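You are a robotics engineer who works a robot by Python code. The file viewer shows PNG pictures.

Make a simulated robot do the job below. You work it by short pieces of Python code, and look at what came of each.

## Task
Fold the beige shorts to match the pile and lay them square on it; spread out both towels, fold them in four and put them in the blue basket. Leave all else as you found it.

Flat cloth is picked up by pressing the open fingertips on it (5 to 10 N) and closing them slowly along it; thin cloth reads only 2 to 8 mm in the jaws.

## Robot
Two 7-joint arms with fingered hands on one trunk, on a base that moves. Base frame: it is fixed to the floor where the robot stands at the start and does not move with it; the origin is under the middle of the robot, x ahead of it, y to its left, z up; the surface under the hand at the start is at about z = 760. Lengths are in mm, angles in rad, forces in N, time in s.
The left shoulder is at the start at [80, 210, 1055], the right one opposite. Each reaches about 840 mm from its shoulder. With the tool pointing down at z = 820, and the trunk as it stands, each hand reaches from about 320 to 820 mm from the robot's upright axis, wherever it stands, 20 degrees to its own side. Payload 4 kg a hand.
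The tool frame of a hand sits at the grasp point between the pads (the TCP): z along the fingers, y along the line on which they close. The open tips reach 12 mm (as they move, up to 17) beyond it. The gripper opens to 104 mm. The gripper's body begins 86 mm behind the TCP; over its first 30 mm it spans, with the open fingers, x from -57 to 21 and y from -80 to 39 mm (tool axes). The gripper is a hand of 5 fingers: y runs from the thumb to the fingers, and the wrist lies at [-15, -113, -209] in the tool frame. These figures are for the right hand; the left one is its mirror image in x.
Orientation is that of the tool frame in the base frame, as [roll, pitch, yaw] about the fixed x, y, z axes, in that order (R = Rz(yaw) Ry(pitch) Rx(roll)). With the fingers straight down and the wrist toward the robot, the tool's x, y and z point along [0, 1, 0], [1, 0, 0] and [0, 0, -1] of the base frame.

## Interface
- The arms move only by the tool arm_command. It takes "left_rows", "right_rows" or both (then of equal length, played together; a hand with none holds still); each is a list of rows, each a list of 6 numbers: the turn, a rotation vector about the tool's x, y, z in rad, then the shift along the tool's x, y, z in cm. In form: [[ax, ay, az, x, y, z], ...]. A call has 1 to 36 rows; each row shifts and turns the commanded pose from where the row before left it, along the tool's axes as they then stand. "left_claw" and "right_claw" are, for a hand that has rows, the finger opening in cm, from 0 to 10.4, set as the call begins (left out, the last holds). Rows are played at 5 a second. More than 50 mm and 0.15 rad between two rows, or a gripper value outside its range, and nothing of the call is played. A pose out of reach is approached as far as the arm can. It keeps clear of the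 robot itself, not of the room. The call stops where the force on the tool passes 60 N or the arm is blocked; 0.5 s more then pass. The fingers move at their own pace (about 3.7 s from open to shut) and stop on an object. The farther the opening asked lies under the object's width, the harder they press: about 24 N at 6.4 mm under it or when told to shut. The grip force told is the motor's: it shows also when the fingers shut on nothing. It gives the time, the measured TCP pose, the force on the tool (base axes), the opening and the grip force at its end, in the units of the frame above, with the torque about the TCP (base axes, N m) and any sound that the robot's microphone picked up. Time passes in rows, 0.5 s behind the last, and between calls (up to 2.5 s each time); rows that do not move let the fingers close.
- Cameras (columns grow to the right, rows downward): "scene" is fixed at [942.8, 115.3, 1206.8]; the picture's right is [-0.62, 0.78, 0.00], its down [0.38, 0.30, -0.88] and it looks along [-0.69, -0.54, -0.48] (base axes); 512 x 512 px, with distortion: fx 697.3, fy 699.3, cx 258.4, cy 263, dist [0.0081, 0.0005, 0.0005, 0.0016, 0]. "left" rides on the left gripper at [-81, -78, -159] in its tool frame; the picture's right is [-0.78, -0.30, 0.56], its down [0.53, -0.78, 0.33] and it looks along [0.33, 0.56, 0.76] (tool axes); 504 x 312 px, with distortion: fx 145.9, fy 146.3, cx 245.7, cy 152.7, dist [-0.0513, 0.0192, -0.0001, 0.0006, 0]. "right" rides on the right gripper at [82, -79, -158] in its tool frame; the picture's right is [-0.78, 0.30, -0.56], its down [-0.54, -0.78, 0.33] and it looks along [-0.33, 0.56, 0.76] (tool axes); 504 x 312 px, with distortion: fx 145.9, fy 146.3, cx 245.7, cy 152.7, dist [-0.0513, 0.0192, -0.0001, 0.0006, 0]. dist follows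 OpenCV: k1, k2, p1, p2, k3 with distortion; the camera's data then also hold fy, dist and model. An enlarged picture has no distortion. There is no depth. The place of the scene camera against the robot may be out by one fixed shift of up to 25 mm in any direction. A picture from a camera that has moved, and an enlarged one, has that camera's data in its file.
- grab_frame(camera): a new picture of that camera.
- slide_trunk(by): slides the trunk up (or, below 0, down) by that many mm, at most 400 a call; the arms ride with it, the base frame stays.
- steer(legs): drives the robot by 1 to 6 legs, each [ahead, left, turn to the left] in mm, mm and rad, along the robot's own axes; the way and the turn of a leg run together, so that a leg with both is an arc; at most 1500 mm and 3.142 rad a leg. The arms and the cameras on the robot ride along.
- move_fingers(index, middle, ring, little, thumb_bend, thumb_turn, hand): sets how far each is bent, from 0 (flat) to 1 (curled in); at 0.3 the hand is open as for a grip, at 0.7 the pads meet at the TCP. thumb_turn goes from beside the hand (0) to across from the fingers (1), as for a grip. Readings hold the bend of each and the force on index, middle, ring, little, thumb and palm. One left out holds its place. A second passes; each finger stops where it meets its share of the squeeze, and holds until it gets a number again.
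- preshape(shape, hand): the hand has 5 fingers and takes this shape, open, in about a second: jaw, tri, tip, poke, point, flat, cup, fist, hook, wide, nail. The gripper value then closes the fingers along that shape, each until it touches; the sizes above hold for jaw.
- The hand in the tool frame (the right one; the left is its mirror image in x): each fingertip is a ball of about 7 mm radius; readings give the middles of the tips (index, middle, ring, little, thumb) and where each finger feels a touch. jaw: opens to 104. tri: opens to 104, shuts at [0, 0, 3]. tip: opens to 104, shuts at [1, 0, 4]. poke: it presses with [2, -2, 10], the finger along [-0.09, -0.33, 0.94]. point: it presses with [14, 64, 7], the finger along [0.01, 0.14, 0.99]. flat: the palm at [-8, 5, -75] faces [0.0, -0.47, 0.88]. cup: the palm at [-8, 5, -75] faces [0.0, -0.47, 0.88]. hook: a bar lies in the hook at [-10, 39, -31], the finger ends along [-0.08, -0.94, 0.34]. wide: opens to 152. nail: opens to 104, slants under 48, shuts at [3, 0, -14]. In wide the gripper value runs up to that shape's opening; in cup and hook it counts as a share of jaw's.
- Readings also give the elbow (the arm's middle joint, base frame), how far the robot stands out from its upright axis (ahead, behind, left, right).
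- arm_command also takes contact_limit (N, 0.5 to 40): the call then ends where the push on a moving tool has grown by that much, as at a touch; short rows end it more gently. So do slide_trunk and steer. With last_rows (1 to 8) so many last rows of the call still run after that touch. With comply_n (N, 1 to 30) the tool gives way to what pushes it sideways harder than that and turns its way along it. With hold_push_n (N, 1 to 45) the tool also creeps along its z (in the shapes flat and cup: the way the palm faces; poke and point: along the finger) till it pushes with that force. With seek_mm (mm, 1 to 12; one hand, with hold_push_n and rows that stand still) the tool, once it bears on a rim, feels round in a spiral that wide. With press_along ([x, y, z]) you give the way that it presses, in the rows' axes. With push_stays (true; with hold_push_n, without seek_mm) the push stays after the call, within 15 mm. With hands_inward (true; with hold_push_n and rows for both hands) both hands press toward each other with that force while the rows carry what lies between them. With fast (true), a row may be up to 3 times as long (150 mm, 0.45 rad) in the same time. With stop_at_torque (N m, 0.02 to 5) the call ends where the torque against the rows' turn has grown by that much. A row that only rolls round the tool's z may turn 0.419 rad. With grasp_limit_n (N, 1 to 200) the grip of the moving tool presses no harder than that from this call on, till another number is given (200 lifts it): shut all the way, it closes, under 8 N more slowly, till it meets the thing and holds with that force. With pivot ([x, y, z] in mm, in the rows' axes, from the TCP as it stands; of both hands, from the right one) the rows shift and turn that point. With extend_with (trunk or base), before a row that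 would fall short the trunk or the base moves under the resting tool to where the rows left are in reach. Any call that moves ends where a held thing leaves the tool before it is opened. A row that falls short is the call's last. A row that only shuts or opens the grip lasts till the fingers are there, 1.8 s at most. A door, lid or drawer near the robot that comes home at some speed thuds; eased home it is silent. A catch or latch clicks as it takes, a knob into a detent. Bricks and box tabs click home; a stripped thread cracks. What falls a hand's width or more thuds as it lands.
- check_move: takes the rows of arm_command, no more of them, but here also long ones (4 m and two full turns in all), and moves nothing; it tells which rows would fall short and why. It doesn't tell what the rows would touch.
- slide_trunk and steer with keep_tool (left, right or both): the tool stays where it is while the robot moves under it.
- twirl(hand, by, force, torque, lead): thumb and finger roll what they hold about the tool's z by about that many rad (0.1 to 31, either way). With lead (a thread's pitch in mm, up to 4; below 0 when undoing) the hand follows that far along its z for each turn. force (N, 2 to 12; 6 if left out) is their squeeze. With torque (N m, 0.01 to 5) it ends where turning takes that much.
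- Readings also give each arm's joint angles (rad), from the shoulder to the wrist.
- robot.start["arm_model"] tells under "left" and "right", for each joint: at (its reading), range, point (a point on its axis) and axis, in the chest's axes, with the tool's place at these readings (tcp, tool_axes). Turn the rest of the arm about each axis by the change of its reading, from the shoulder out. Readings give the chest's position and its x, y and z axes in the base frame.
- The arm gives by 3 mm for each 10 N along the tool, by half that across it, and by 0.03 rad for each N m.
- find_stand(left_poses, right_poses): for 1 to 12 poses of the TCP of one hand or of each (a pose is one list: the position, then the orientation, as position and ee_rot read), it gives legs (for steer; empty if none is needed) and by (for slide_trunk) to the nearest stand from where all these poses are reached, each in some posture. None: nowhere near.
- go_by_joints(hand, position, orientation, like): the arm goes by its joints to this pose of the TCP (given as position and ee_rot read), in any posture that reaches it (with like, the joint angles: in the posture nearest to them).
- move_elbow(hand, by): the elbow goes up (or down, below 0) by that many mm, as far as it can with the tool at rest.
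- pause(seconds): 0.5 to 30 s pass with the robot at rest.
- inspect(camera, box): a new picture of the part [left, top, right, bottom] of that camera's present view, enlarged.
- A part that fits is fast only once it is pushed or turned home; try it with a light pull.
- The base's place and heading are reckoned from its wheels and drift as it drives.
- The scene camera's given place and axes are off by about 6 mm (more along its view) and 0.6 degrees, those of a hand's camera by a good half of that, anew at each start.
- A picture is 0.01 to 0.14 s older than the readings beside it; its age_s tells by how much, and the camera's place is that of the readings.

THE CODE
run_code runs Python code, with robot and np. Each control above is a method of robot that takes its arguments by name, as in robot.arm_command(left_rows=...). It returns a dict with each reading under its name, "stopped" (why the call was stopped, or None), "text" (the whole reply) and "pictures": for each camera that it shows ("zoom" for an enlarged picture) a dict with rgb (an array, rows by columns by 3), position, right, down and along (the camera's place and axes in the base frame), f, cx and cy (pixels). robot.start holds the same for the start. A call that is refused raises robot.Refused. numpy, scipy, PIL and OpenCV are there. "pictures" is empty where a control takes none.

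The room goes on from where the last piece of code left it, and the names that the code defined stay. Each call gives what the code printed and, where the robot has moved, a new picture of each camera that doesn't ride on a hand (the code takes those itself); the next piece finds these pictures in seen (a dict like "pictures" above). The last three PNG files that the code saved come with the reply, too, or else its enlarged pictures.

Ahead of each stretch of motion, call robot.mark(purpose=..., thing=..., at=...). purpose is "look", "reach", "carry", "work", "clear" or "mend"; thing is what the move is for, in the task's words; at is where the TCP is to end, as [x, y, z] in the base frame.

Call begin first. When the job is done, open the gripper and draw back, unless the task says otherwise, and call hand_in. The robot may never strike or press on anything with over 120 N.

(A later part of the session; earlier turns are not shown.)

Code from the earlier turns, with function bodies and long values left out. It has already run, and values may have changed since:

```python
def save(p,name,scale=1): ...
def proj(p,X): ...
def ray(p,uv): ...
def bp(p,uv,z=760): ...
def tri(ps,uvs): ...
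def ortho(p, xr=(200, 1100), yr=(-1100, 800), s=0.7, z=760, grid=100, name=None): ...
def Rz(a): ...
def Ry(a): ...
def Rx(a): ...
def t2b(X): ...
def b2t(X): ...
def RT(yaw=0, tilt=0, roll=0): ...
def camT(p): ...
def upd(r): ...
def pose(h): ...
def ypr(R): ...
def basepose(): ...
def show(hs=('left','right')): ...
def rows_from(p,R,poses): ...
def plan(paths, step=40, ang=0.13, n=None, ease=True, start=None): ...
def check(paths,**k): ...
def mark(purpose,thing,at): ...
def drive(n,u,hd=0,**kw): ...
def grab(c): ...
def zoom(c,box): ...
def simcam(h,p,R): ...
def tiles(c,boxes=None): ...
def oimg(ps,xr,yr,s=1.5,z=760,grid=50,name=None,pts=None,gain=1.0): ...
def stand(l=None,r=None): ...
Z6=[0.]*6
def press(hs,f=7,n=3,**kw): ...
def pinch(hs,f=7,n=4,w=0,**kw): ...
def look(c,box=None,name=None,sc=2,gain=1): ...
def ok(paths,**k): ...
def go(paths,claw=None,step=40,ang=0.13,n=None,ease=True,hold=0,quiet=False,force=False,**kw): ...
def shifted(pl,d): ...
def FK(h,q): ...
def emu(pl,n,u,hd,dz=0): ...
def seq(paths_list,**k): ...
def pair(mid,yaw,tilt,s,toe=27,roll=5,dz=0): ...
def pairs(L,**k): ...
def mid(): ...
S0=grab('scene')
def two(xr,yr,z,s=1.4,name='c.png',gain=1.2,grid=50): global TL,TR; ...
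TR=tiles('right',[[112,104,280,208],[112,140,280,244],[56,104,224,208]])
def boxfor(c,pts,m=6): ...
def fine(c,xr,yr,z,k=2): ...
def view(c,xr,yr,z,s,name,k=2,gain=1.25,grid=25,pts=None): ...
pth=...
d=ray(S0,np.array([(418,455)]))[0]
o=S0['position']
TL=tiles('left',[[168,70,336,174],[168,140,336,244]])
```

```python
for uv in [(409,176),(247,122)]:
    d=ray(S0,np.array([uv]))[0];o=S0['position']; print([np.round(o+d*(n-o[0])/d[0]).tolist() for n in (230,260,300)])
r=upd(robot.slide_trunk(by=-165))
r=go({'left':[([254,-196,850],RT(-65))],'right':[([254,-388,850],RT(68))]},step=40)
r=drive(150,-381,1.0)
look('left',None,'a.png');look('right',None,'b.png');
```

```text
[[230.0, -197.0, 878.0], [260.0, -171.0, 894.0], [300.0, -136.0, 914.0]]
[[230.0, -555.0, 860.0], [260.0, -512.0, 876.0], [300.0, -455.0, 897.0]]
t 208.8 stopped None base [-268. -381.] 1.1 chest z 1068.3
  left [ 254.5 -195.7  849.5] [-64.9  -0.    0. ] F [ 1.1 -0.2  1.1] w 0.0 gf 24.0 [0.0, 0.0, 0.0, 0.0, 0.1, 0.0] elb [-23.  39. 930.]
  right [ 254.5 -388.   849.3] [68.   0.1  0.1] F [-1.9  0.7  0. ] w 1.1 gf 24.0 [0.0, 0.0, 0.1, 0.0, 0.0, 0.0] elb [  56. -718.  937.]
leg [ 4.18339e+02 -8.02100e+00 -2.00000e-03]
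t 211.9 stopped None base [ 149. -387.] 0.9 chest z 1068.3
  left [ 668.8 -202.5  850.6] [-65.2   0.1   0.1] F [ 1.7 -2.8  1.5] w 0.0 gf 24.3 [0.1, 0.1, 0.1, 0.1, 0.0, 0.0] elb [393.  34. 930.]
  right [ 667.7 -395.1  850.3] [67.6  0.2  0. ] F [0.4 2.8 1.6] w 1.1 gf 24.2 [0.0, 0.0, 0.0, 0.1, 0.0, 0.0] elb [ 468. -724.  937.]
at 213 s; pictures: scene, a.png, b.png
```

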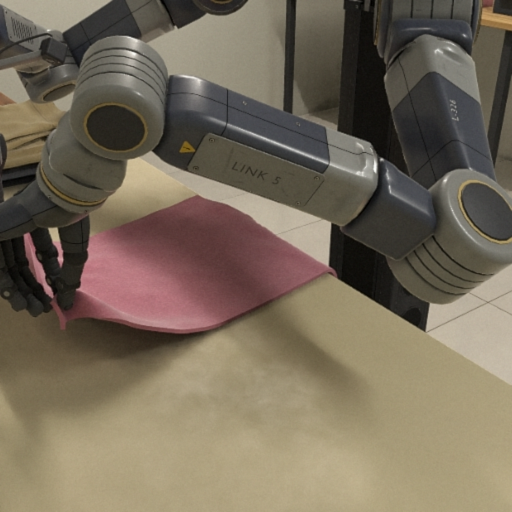

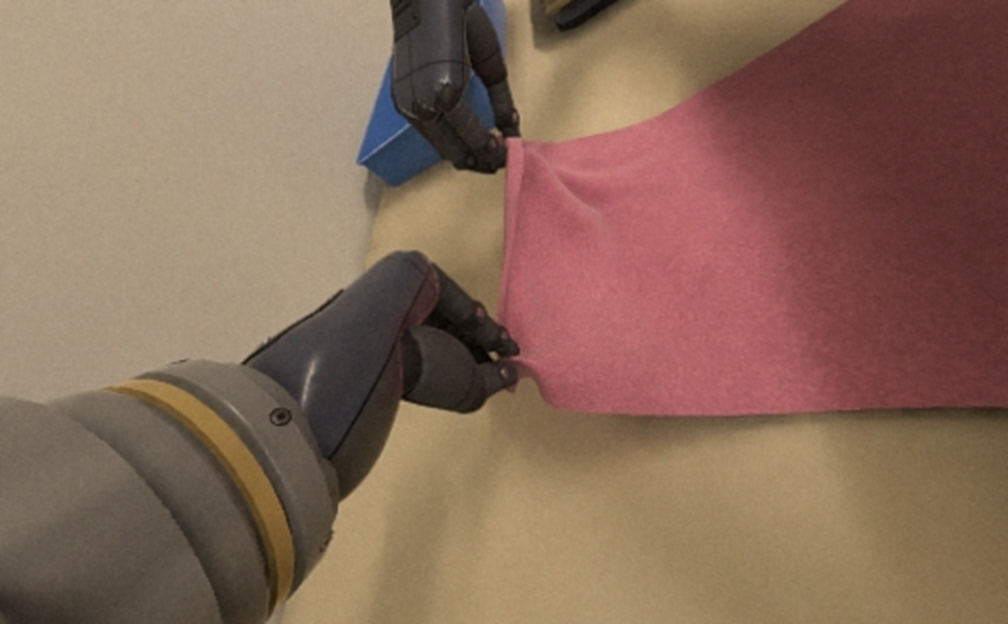

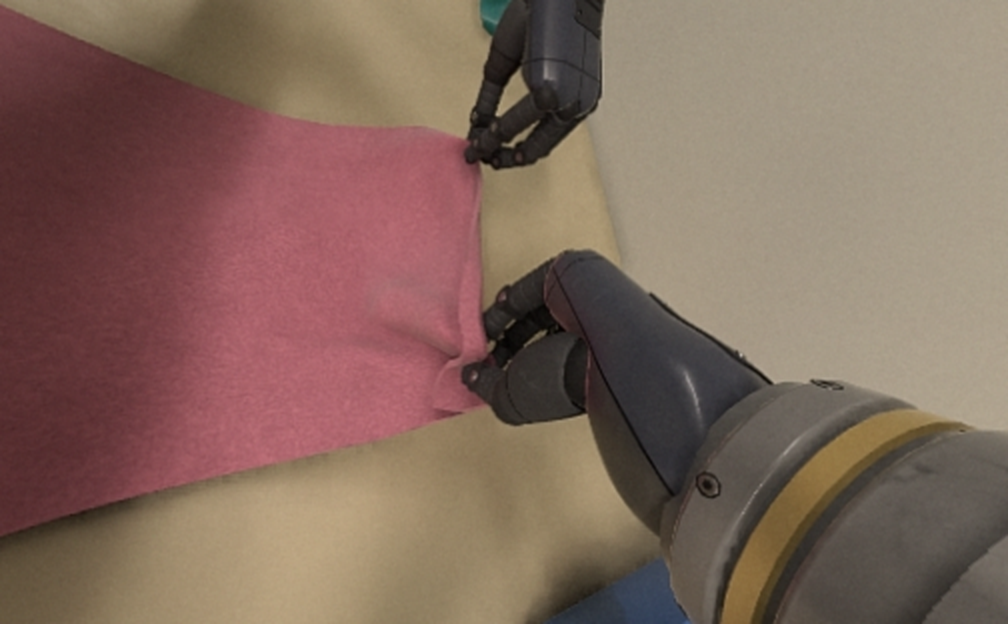

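```python
mark('work','pink towel',[815,-396,780])
r=go({'left':[([760,-202,830],RT(-65)),([815,-201,781],RT(-65))],'right':[([760,-395,830],RT(68)),([815,-396,781],RT(68))]},step=25)
mark('clear','pink towel',[740,-480,940])
r=upd(robot.arm_command(left_rows=[Z6]*3,right_rows=[Z6]*3,left_claw=5.0,right_claw=5.0))
r=go({'left':[([817,-190,820],RT(-62)),([720,-90,960],RT(-20))],'right':[([817,-407,820],RT(65)),([720,-510,960],RT(20))]},step=35)
two((330,900),(-560,-40),763,s=1.45)
print(TL[0]['position'],TR[0]['position'])
```

```text
t 215.6 stopped None base [ 149. -387.] 0.9 chest z 1067.6
  left [ 816.2 -200.8  779.3] [-65.2  -0.    0. ] F [ 0.7 -2.4  2.1] w 0.0 gf 24.2 [0.0, 0.0, 0.0, 0.0, 0.1, 0.0] elb [482. -52. 967.]
  right [ 816.9 -395.6  780.7] [68.1 -0.1  0. ] F [0.8 1.9 2.8] w 1.1 gf 23.9 [0.0, 0.0, 0.1, 0.1, 0.1, 0.0] elb [ 513. -632.  970.]
t 220.8 stopped None base [ 149. -387.] 0.9 chest z 1068.3
  left [719.4 -90.3 960.5] [-19.9   0.1  -0.1] F [0.4 0.3 2.9] w 50.1 gf 0.0 [0.0, 0.1, 0.1, 0.0, 0.1, 0.1] elb [ 387.   73. 1009.]
  right [ 718.9 -510.8  959.4] [19.9  0.1  0.1] F [-2.1 -0.9 -1.2] w 49.3 gf 0.1 [0.0, 0.1, 0.1, 0.0, 0.1, 0.1] elb [ 465. -775. 1014.]
[ 617.82739447 -140.37631796 1118.4       ] [ 616.63379068 -460.6725173  1117.5       ]
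at 221 s; pictures: scene, c.png
```

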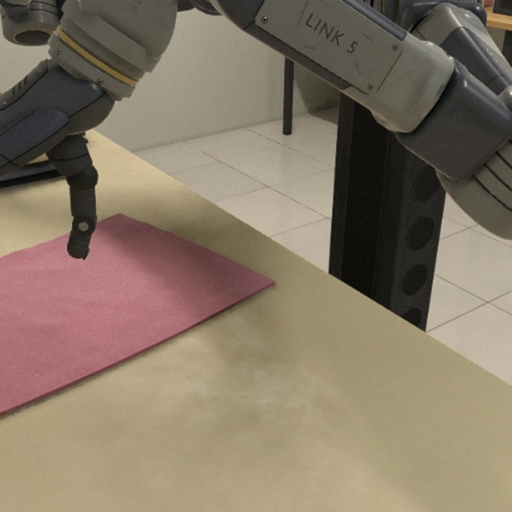

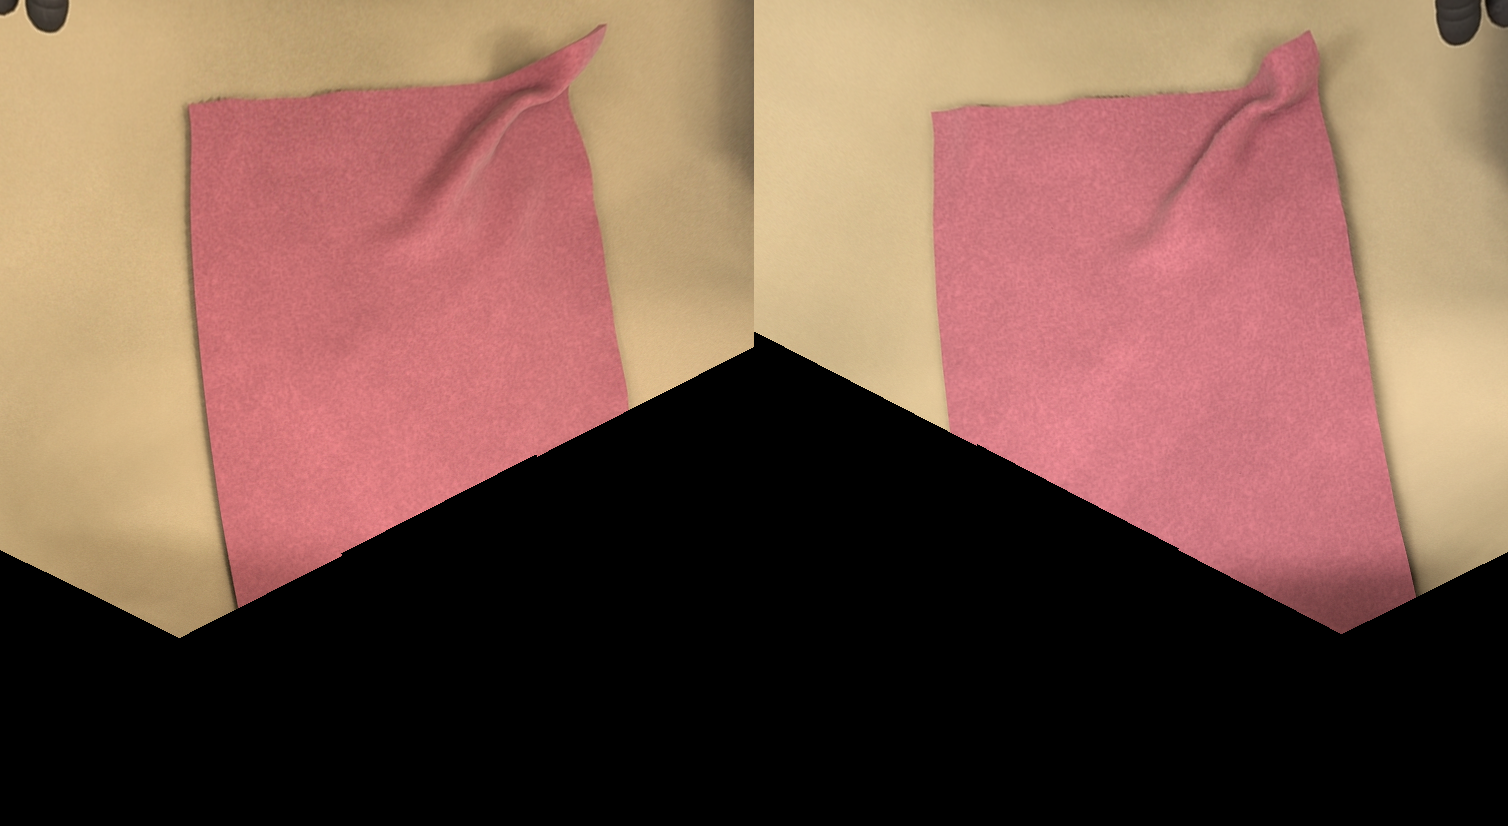

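```python
PL=view('left',(740,910),(-490,-300),763,5,'a.png',k=1)
PR=view('right',(740,910),(-490,-300),763,5,'b.png',k=1)
SCt=tiles('scene',[[0,180,300,480]]); oimg(SCt,(330,900),(-600,-100),s=1.5,z=763,name='c.png');
```

```text
at 221 s; pictures: a.png, b.png, c.png
```

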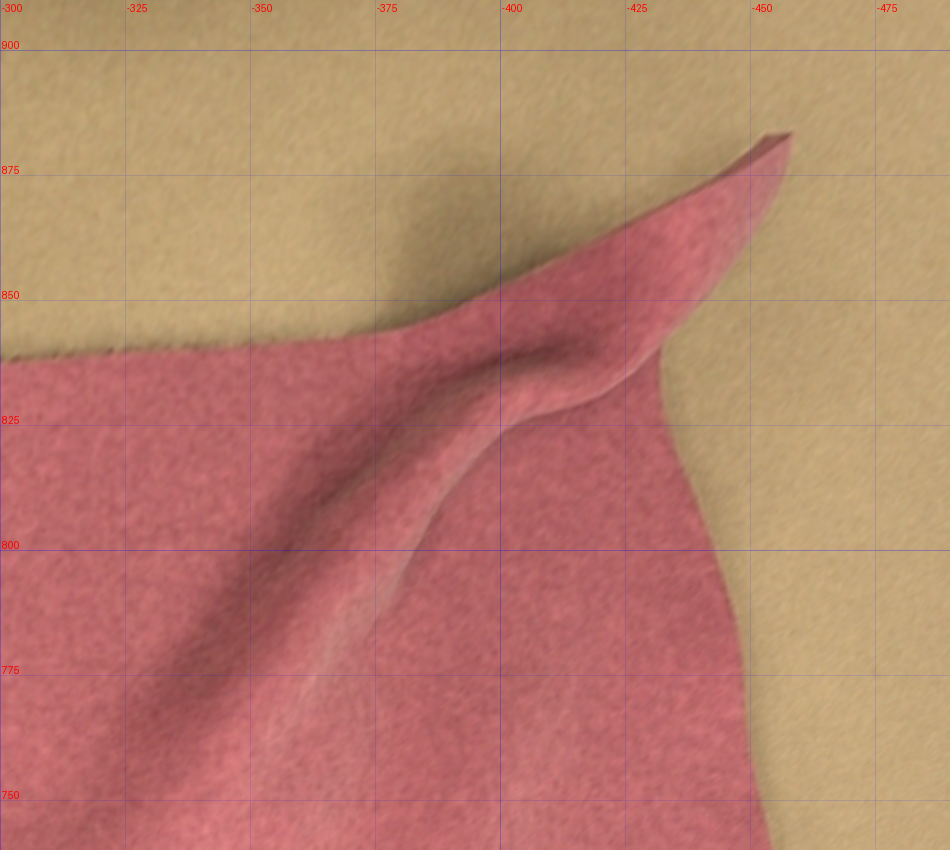

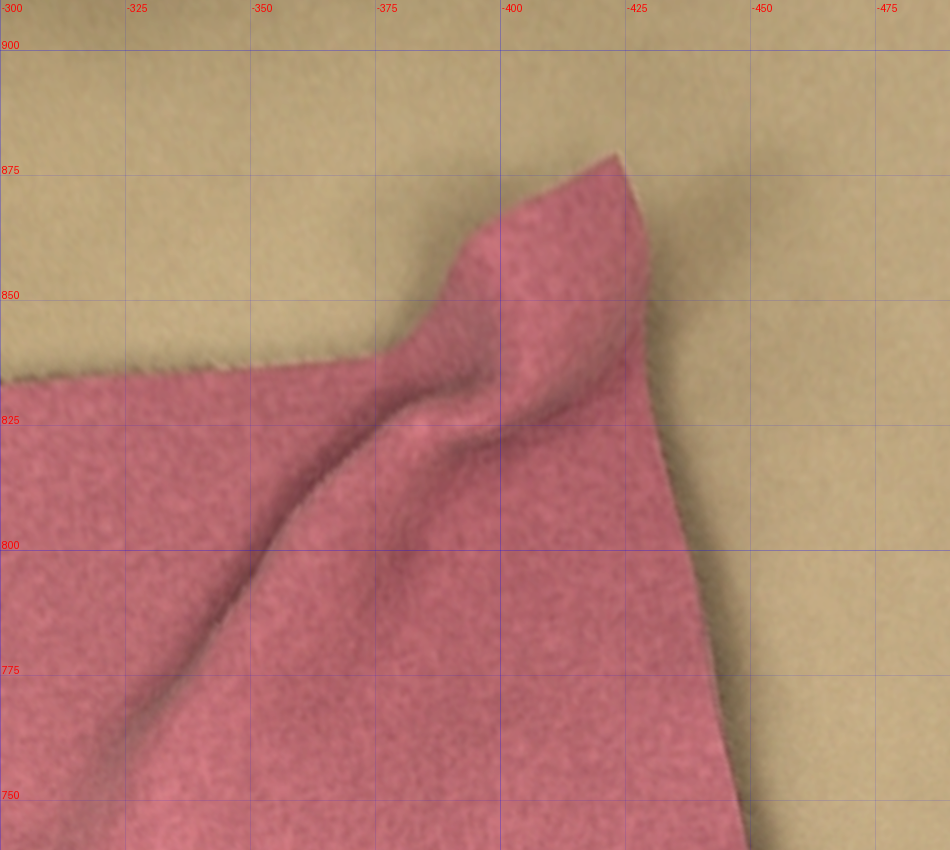

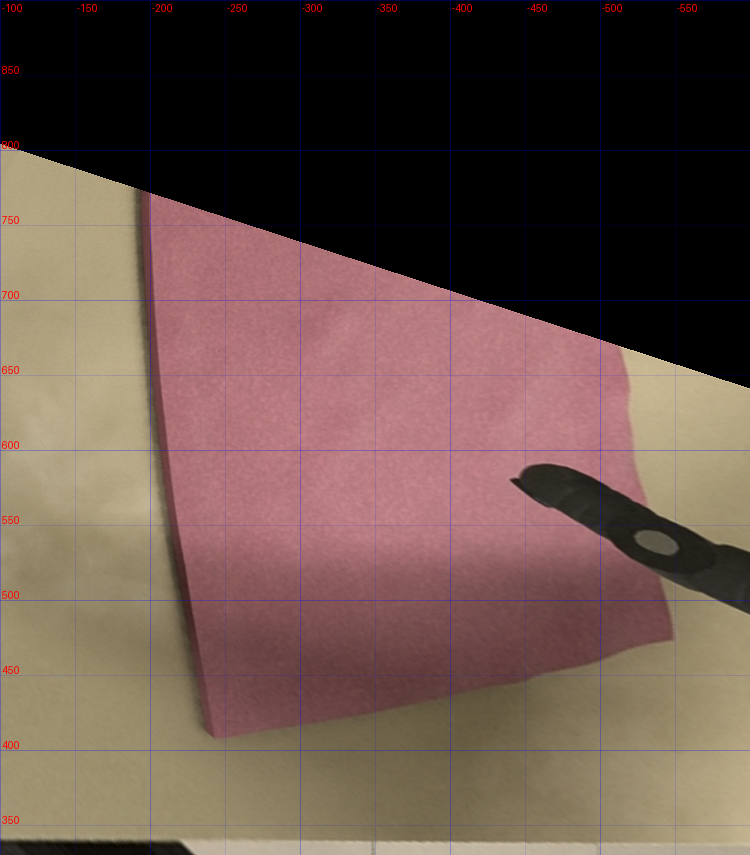

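```python
RR=RT(45,2)
mark('work','pink towel',[811,-382,775])
r=go({'right':[([800,-400,850],RR),([811,-382,810],RR),([811,-382,775.5],RR)]},claw={'right':2.4},step=28)
r=upd(robot.arm_command(right_rows=[Z6]*5,right_claw=5.8,hold_push_n=4)); show(('right',))
look('right',[130,110,310,250],'a.png',2,1.2)
mark('clear','pink towel',[720,-510,960])
r=go({'right':[([811,-384,815],RR),([720,-510,960],RT(20))]},step=35)
PL=view('left',(700,920),(-500,-260),763,4,'b.png',k=1)
PR=view('right',(700,920),(-500,-260),763,4,'c.png',k=1)
```

```text
t 223.4 stopped None base [ 149. -387.] 0.9 chest z 1068.2
  right [ 811.  -381.9  775.4] [44.7  1.8  0.1] F [-0.1 -0.9 -0.2] w 24.6 gf 0.1 [0.0, 0.0, 0.1, 0.1, 0.1, 0.0] elb [ 498. -662.  949.]
t 225.3 stopped None base [ 149. -387.] 0.9 chest z 1068.2
  right [ 811.7 -380.4  773.4] [44.7  2.   0.1] F [0.8 0.8 4.1] w 29.7 gf 0.8 [0.0, 0.0, 0.0, 0.1, 0.1, 0.1] elb [ 498. -662.  948.]
t 228.1 stopped None base [ 149. -387.] 0.9 chest z 1069.1
  right [ 720.4 -511.7  957.6] [20.   0.1 -0.1] F [-1.6  0.8 -0.8] w 57.1 gf 0.0 [0.0, 0.0, 0.0, 0.0, 0.0, 0.1] elb [ 466. -773. 1011.]
at 228 s; pictures: scene, a.png, b.png, c.png
```

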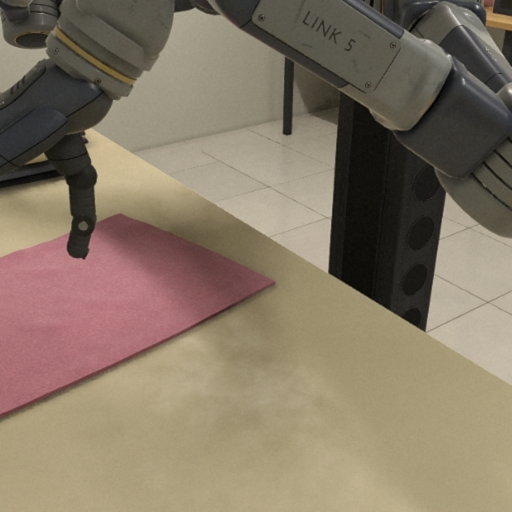

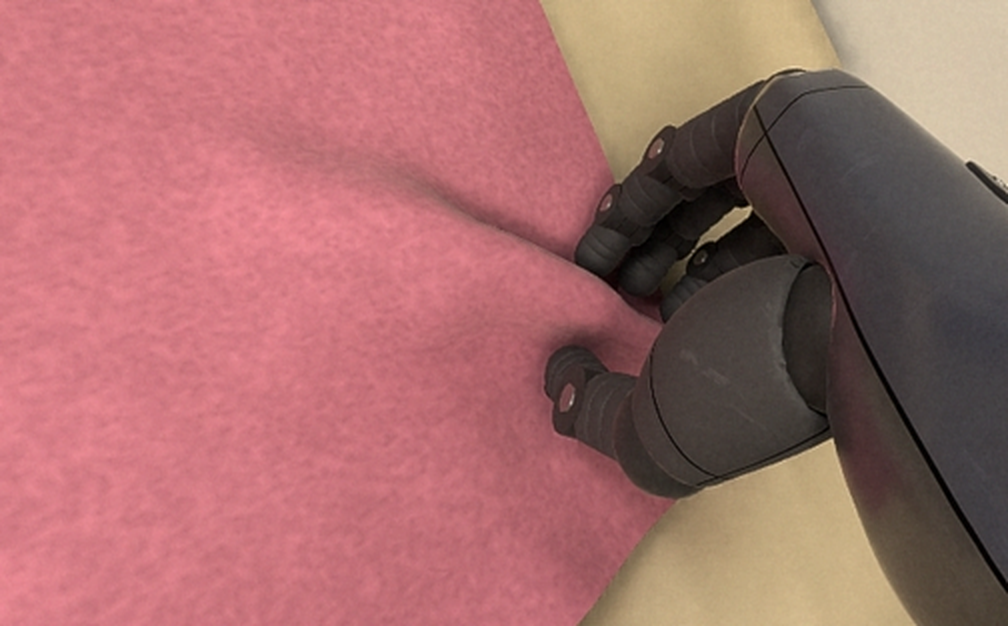

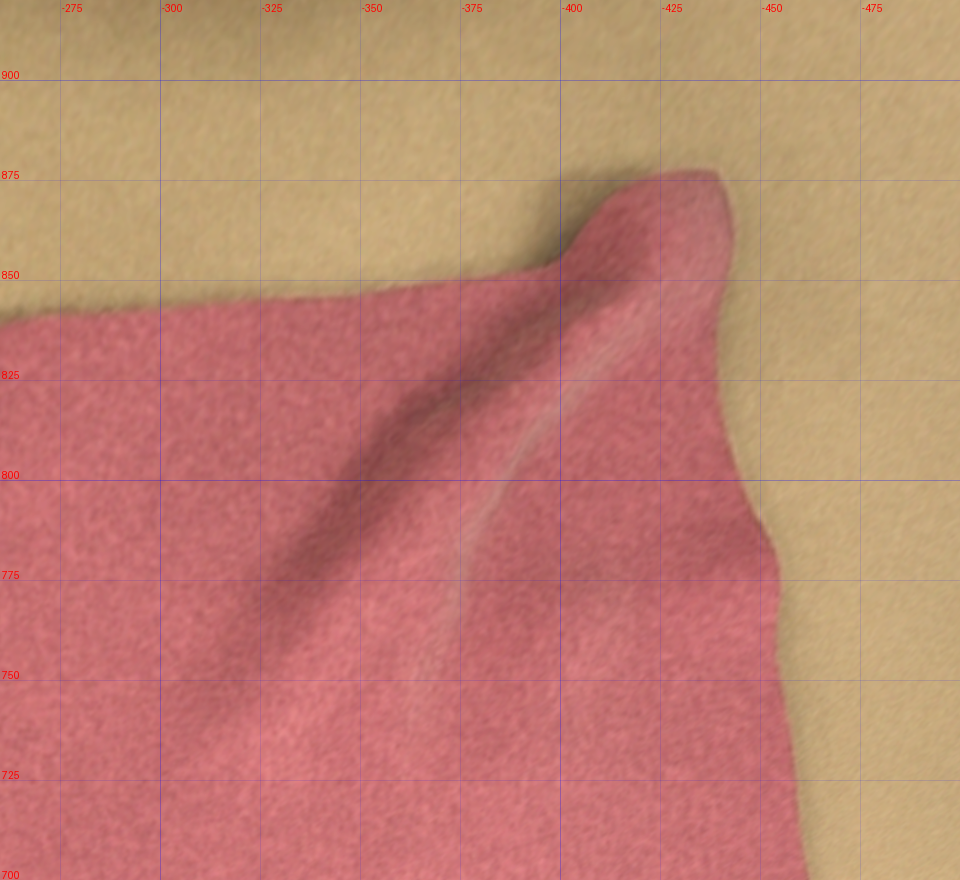

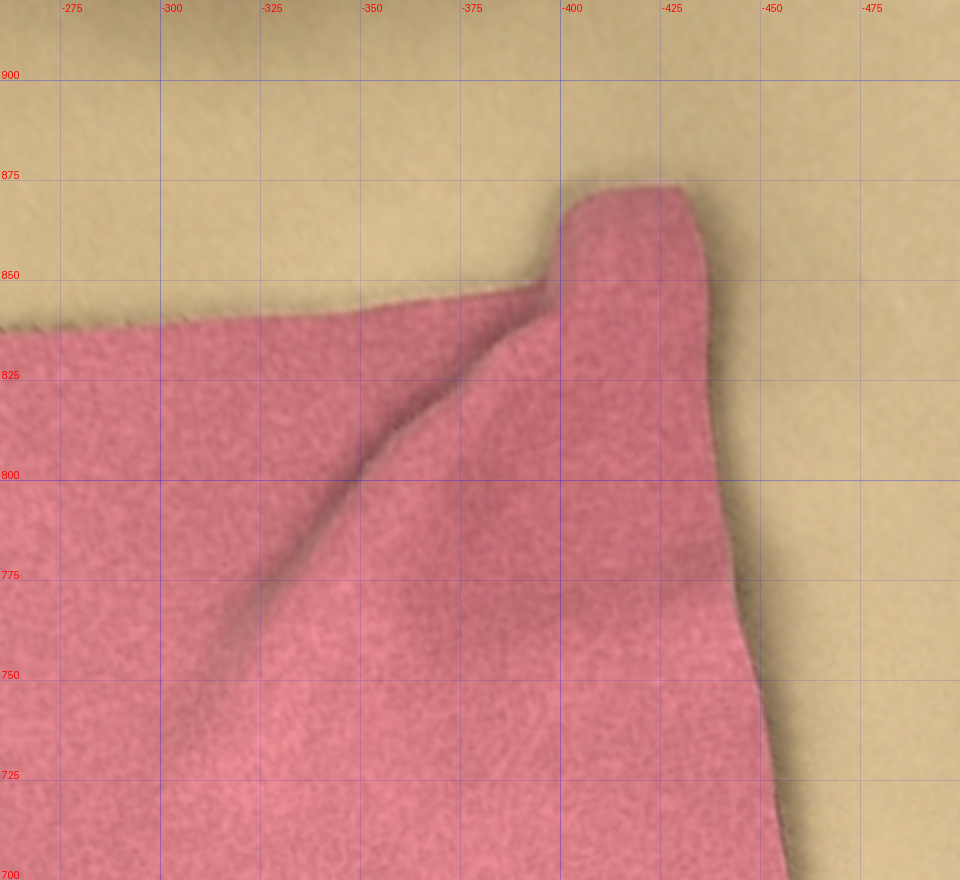

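```python
mark('reach','teal towel',[790,20,958])
r=drive(215,140,0)
QL=view('left',(690,980),(160,440),770,3.4,'a.png')
QR=view('right',(690,980),(160,440),770,3.4,'b.png')
print(QL[0]['position'],QR[0]['position'])
```

```text
leg [ 7.0027e+01  5.2641e+02 -1.5000e-02]
t 231.3 stopped None base [214. 148.] 0.2 chest z 1069.1
  left [784.7 438.  961.3] [-20.3  -0.2   0.2] F [ 2.  -3.   1.3] w 50.1 gf 0.1 [0.0, 0.0, 0.0, 0.1, 0.0, 0.0] elb [ 453.  604. 1011.]
  right [783.4  17.  957.4] [19.7  0.1  0. ] F [ 0.  -0.1  0.9] w 57.1 gf 0.1 [0.0, 0.0, 0.0, 0.0, 0.0, 0.0] elb [ 527. -242. 1011.]
[ 683.40624323  387.55097305 1119.1       ] [ 681.32344783   67.83730121 1115.3       ]
at 231 s; pictures: scene, a.png, b.png
```

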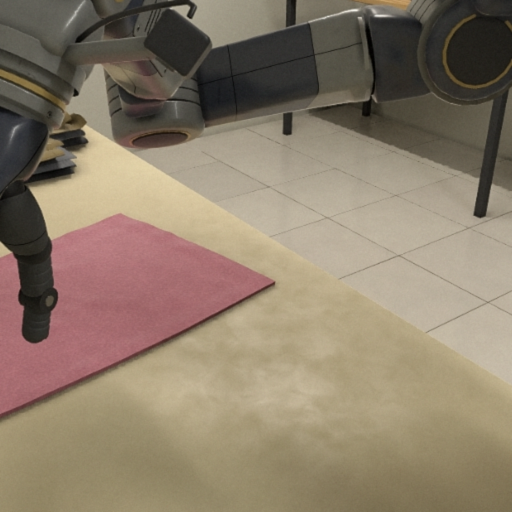

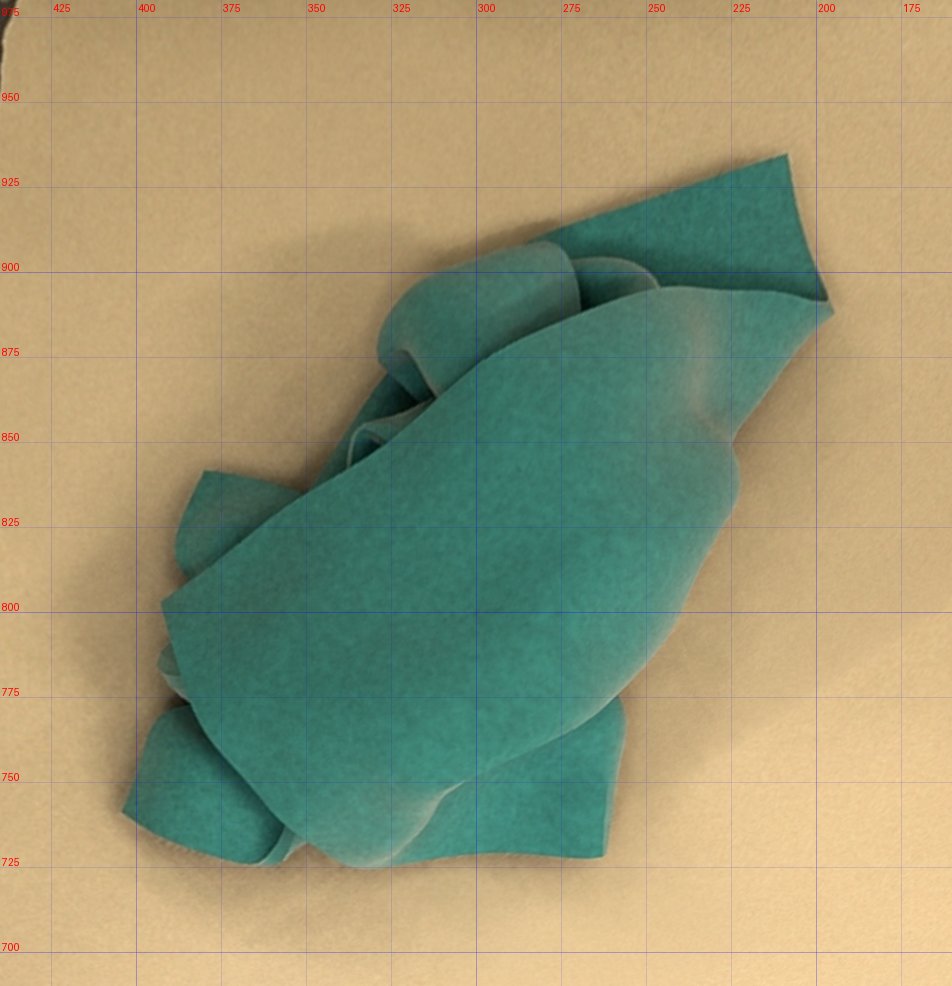

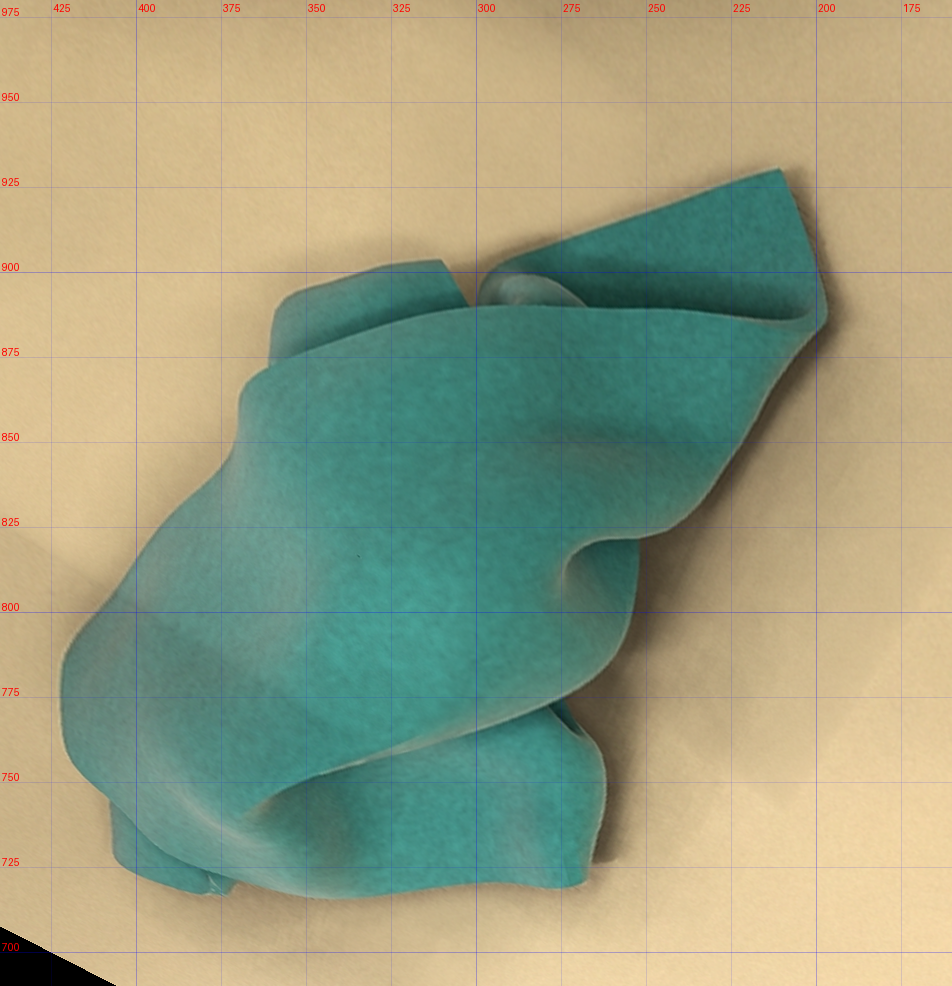

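```python
RL,RR=RT(90,2.5,-4),RT(100,2.5,4)
pre={'left':[([735,295,885],RL)],'right':[([917,240,885],RR)]}
dn={'left':[([735,300,773],RL)],'right':[([917,246,773],RR)]}
for st in [(270,-60,40),(270,-20,35),(260,-80,45),(280,0,40)]:
    print(st,seq([emu(pre,*st),emu(dn,*st)]))
```

```text
(270, -60, 40) every row is in reach 
(270, -20, 35) every row is in reach 
(260, -80, 45) every row is in reach 
(280, 0, 40) every row is in reach
at 231 s; pictures: scene
```

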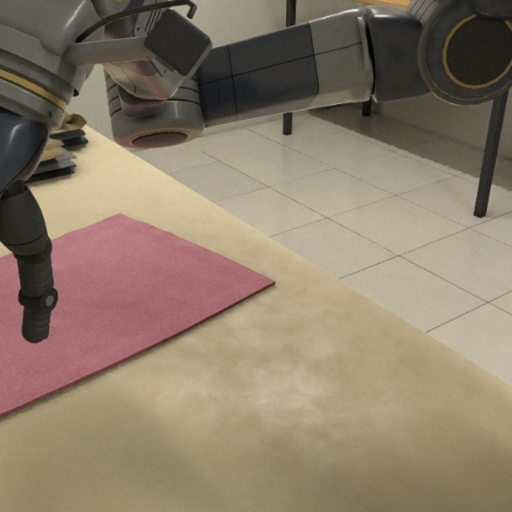

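```python
st=(265,-15,36)
mark('reach','teal towel',[917,240,885])
r=go(emu(pre,*st),claw={'left':4.4,'right':4.6})
r=drive(*st)
QL=view('left',(680,960),(160,420),770,3.6,'a.png')
QR=view('right',(700,980),(160,420),770,3.6,'b.png')
print(QL[0]['position'],QR[0]['position'])
```

```text
t 234.9 stopped None base [214. 148.] 0.2 chest z 1069.0
  left [777.9 124.7 884.6] [54.1  2.6 -4. ] F [2.  0.6 1.5] w 43.4 gf 0.0 [0.1, 0.1, 0.1, 0.0, 0.1, 0.0] elb [ 588.  324. 1029.]
  right [892.4 -26.6 885. ] [64.1  2.5  3.9] F [-1.4  1.4  1.1] w 45.9 gf 0.0 [0.0, 0.0, 0.1, 0.0, 0.1, 0.0] elb [ 569. -171. 1022.]
leg [  -2.165 -173.628    0.625]
t 237.1 stopped None base [261. -16.] 34.8 chest z 1069.0
  left [741.3 286.1 884.9] [88.7  2.6 -4. ] F [ 1.4 -0.2 -1.2] w 43.4 gf 0.0 [0.0, 0.0, 0.0, 0.0, 0.0, 0.0] elb [ 471.  342. 1029.]
  right [921.8 226.3 885.3] [98.8  2.5  3.9] F [-1.3 -2.2  0.8] w 45.9 gf 0.0 [0.1, 0.1, 0.1, 0.1, 0.0, 0.0] elb [ 739.  -76. 1022.]
[ 809.23252071  198.08982163 1044.2       ] [ 864.56162832  130.36456895 1045.1       ]
at 237 s; pictures: scene, a.png, b.png
```

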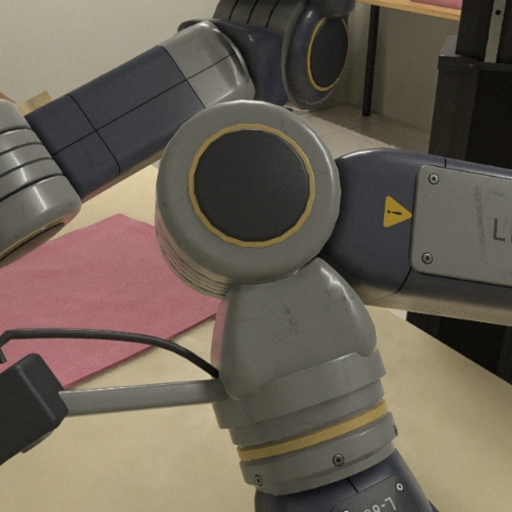

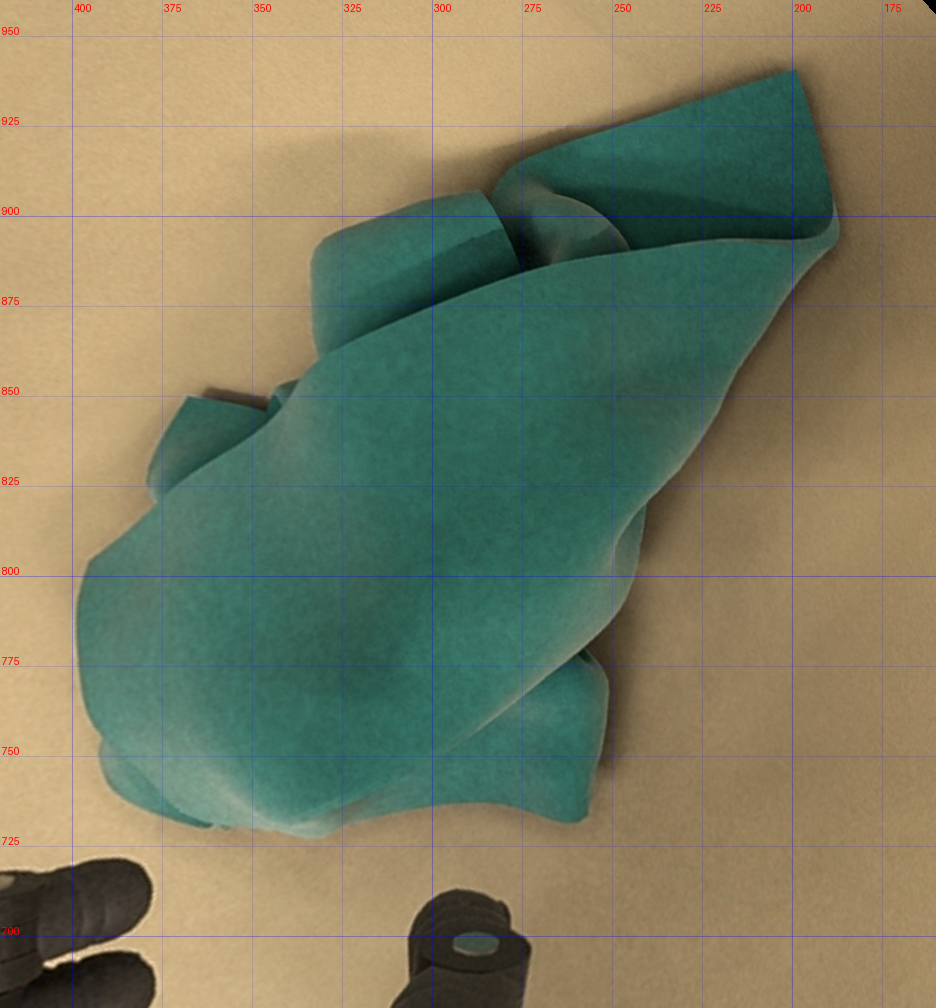

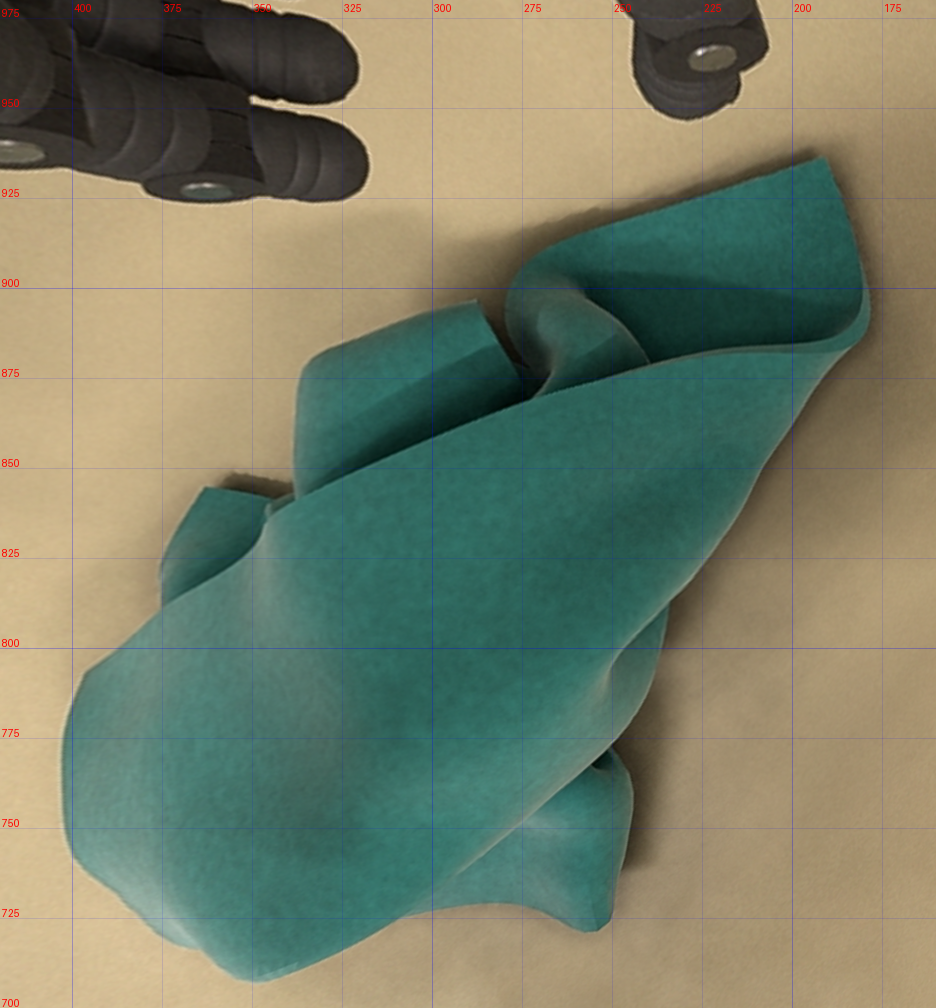

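```python
look('right',boxfor('right',[[960,170,770],[850,170,770],[960,300,770],[850,300,770]],2),'a.png',2,2.0)
look('left',boxfor('left',[[860,320,790],[720,320,790],[860,410,790],[720,410,790]],2),'b.png',2,2.0)
look('left',boxfor('left',[[830,230,780],[710,230,780],[830,350,780],[710,350,780]],2),'c.png',2,2.0);
```

```text
at 237 s; pictures: a.png, b.png, c.png
```

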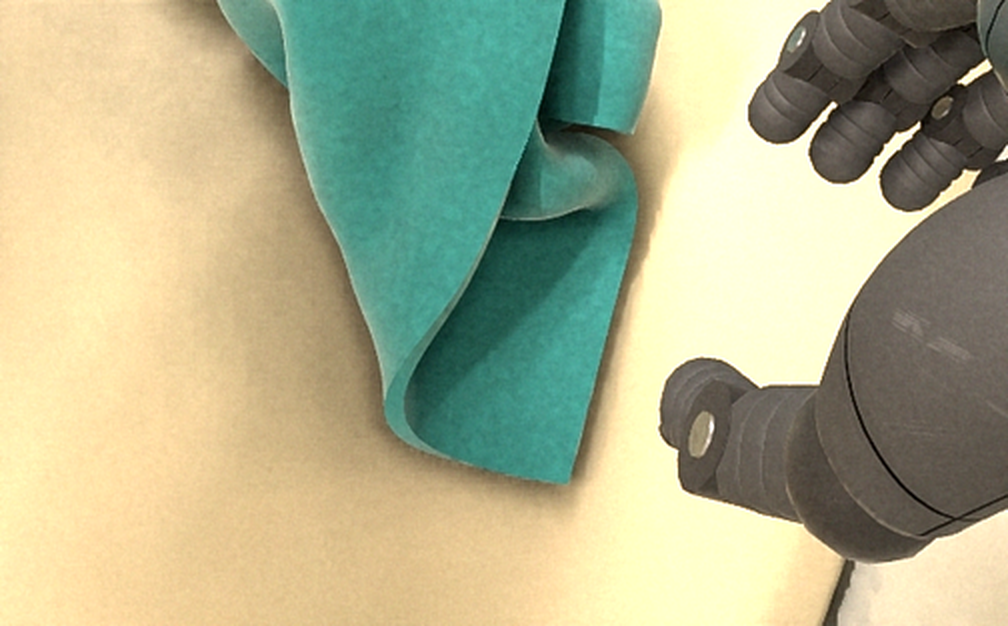

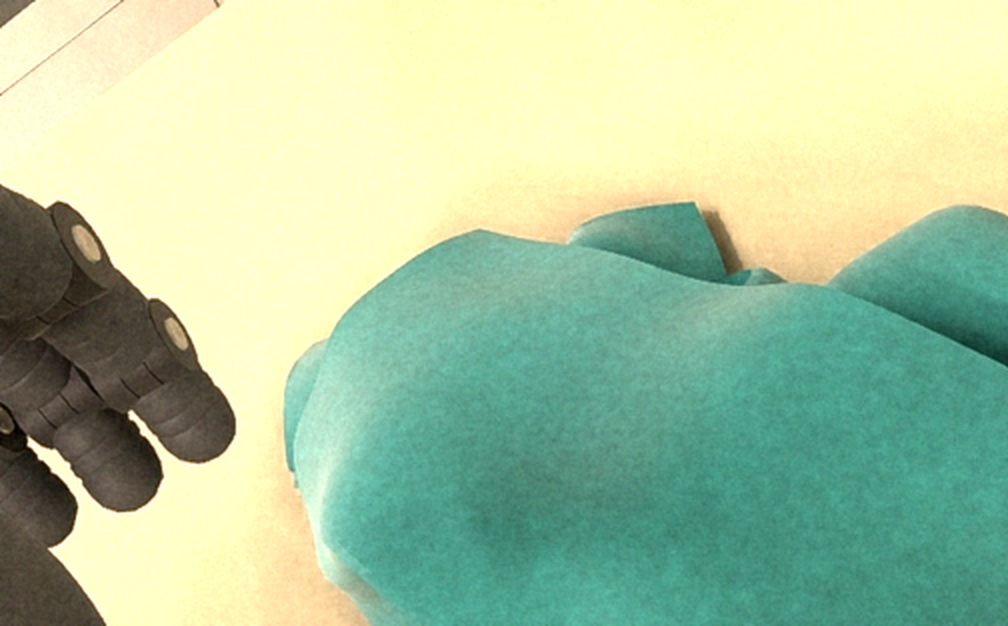

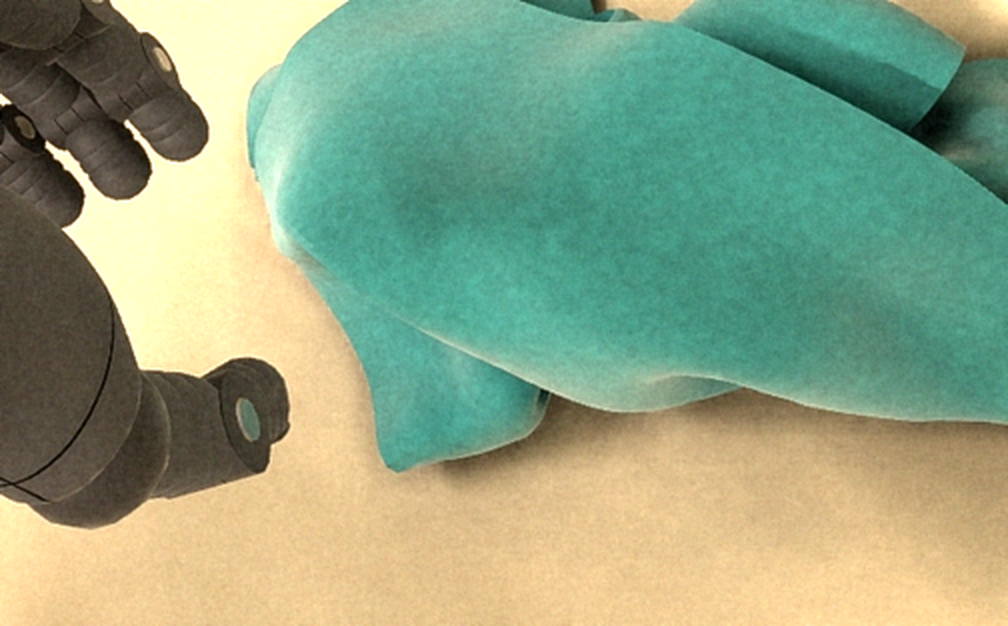

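```python
RL,RR=RT(-22,0),RT(100,2.5,2)
mark('reach','teal towel',[794,364,850])
pth={'left':[([765,330,885],RT(30,0)),([794,364,852],RL)],'right':[([920,229,860],RT(99,2.5,3)),([918,232,825],RR)]}
r=go(pth,claw={'left':7.6,'right':4.4})
QL=view('left',(700,900),(280,440),798,4.5,'a.png',gain=1.6)
QR=view('right',(850,980),(160,320),764,5,'b.png',gain=1.6,k=1)
print(QL[0]['position'],QR[0]['position'])
look('left',[200,110,340,240],'c.png',2,1.8);
```

```text
t 240.6 stopped None base [261. -16.] 34.8 chest z 1068.9
  left [793.7 363.8 851.9] [-21.9  -0.1  -0.3] F [1.4 2.1 1.7] w 76.4 gf 0.1 [0.1, 0.1, 0.0, 0.2, 0.0, 0.1] elb [ 397.  426. 1001.]
  right [918.2 231.6 824.8] [99.8  2.5  2.1] F [-2.1 -2.1 -0.6] w 45.1 gf 0.0 [0.0, 0.0, 0.0, 0.0, 0.0, 0.0] elb [732. -80. 987.]
[ 691.2897674   317.59713079 1010.3       ] [857.64729618 133.938364   982.2       ]
at 241 s; pictures: scene, a.png, b.png, c.png
```

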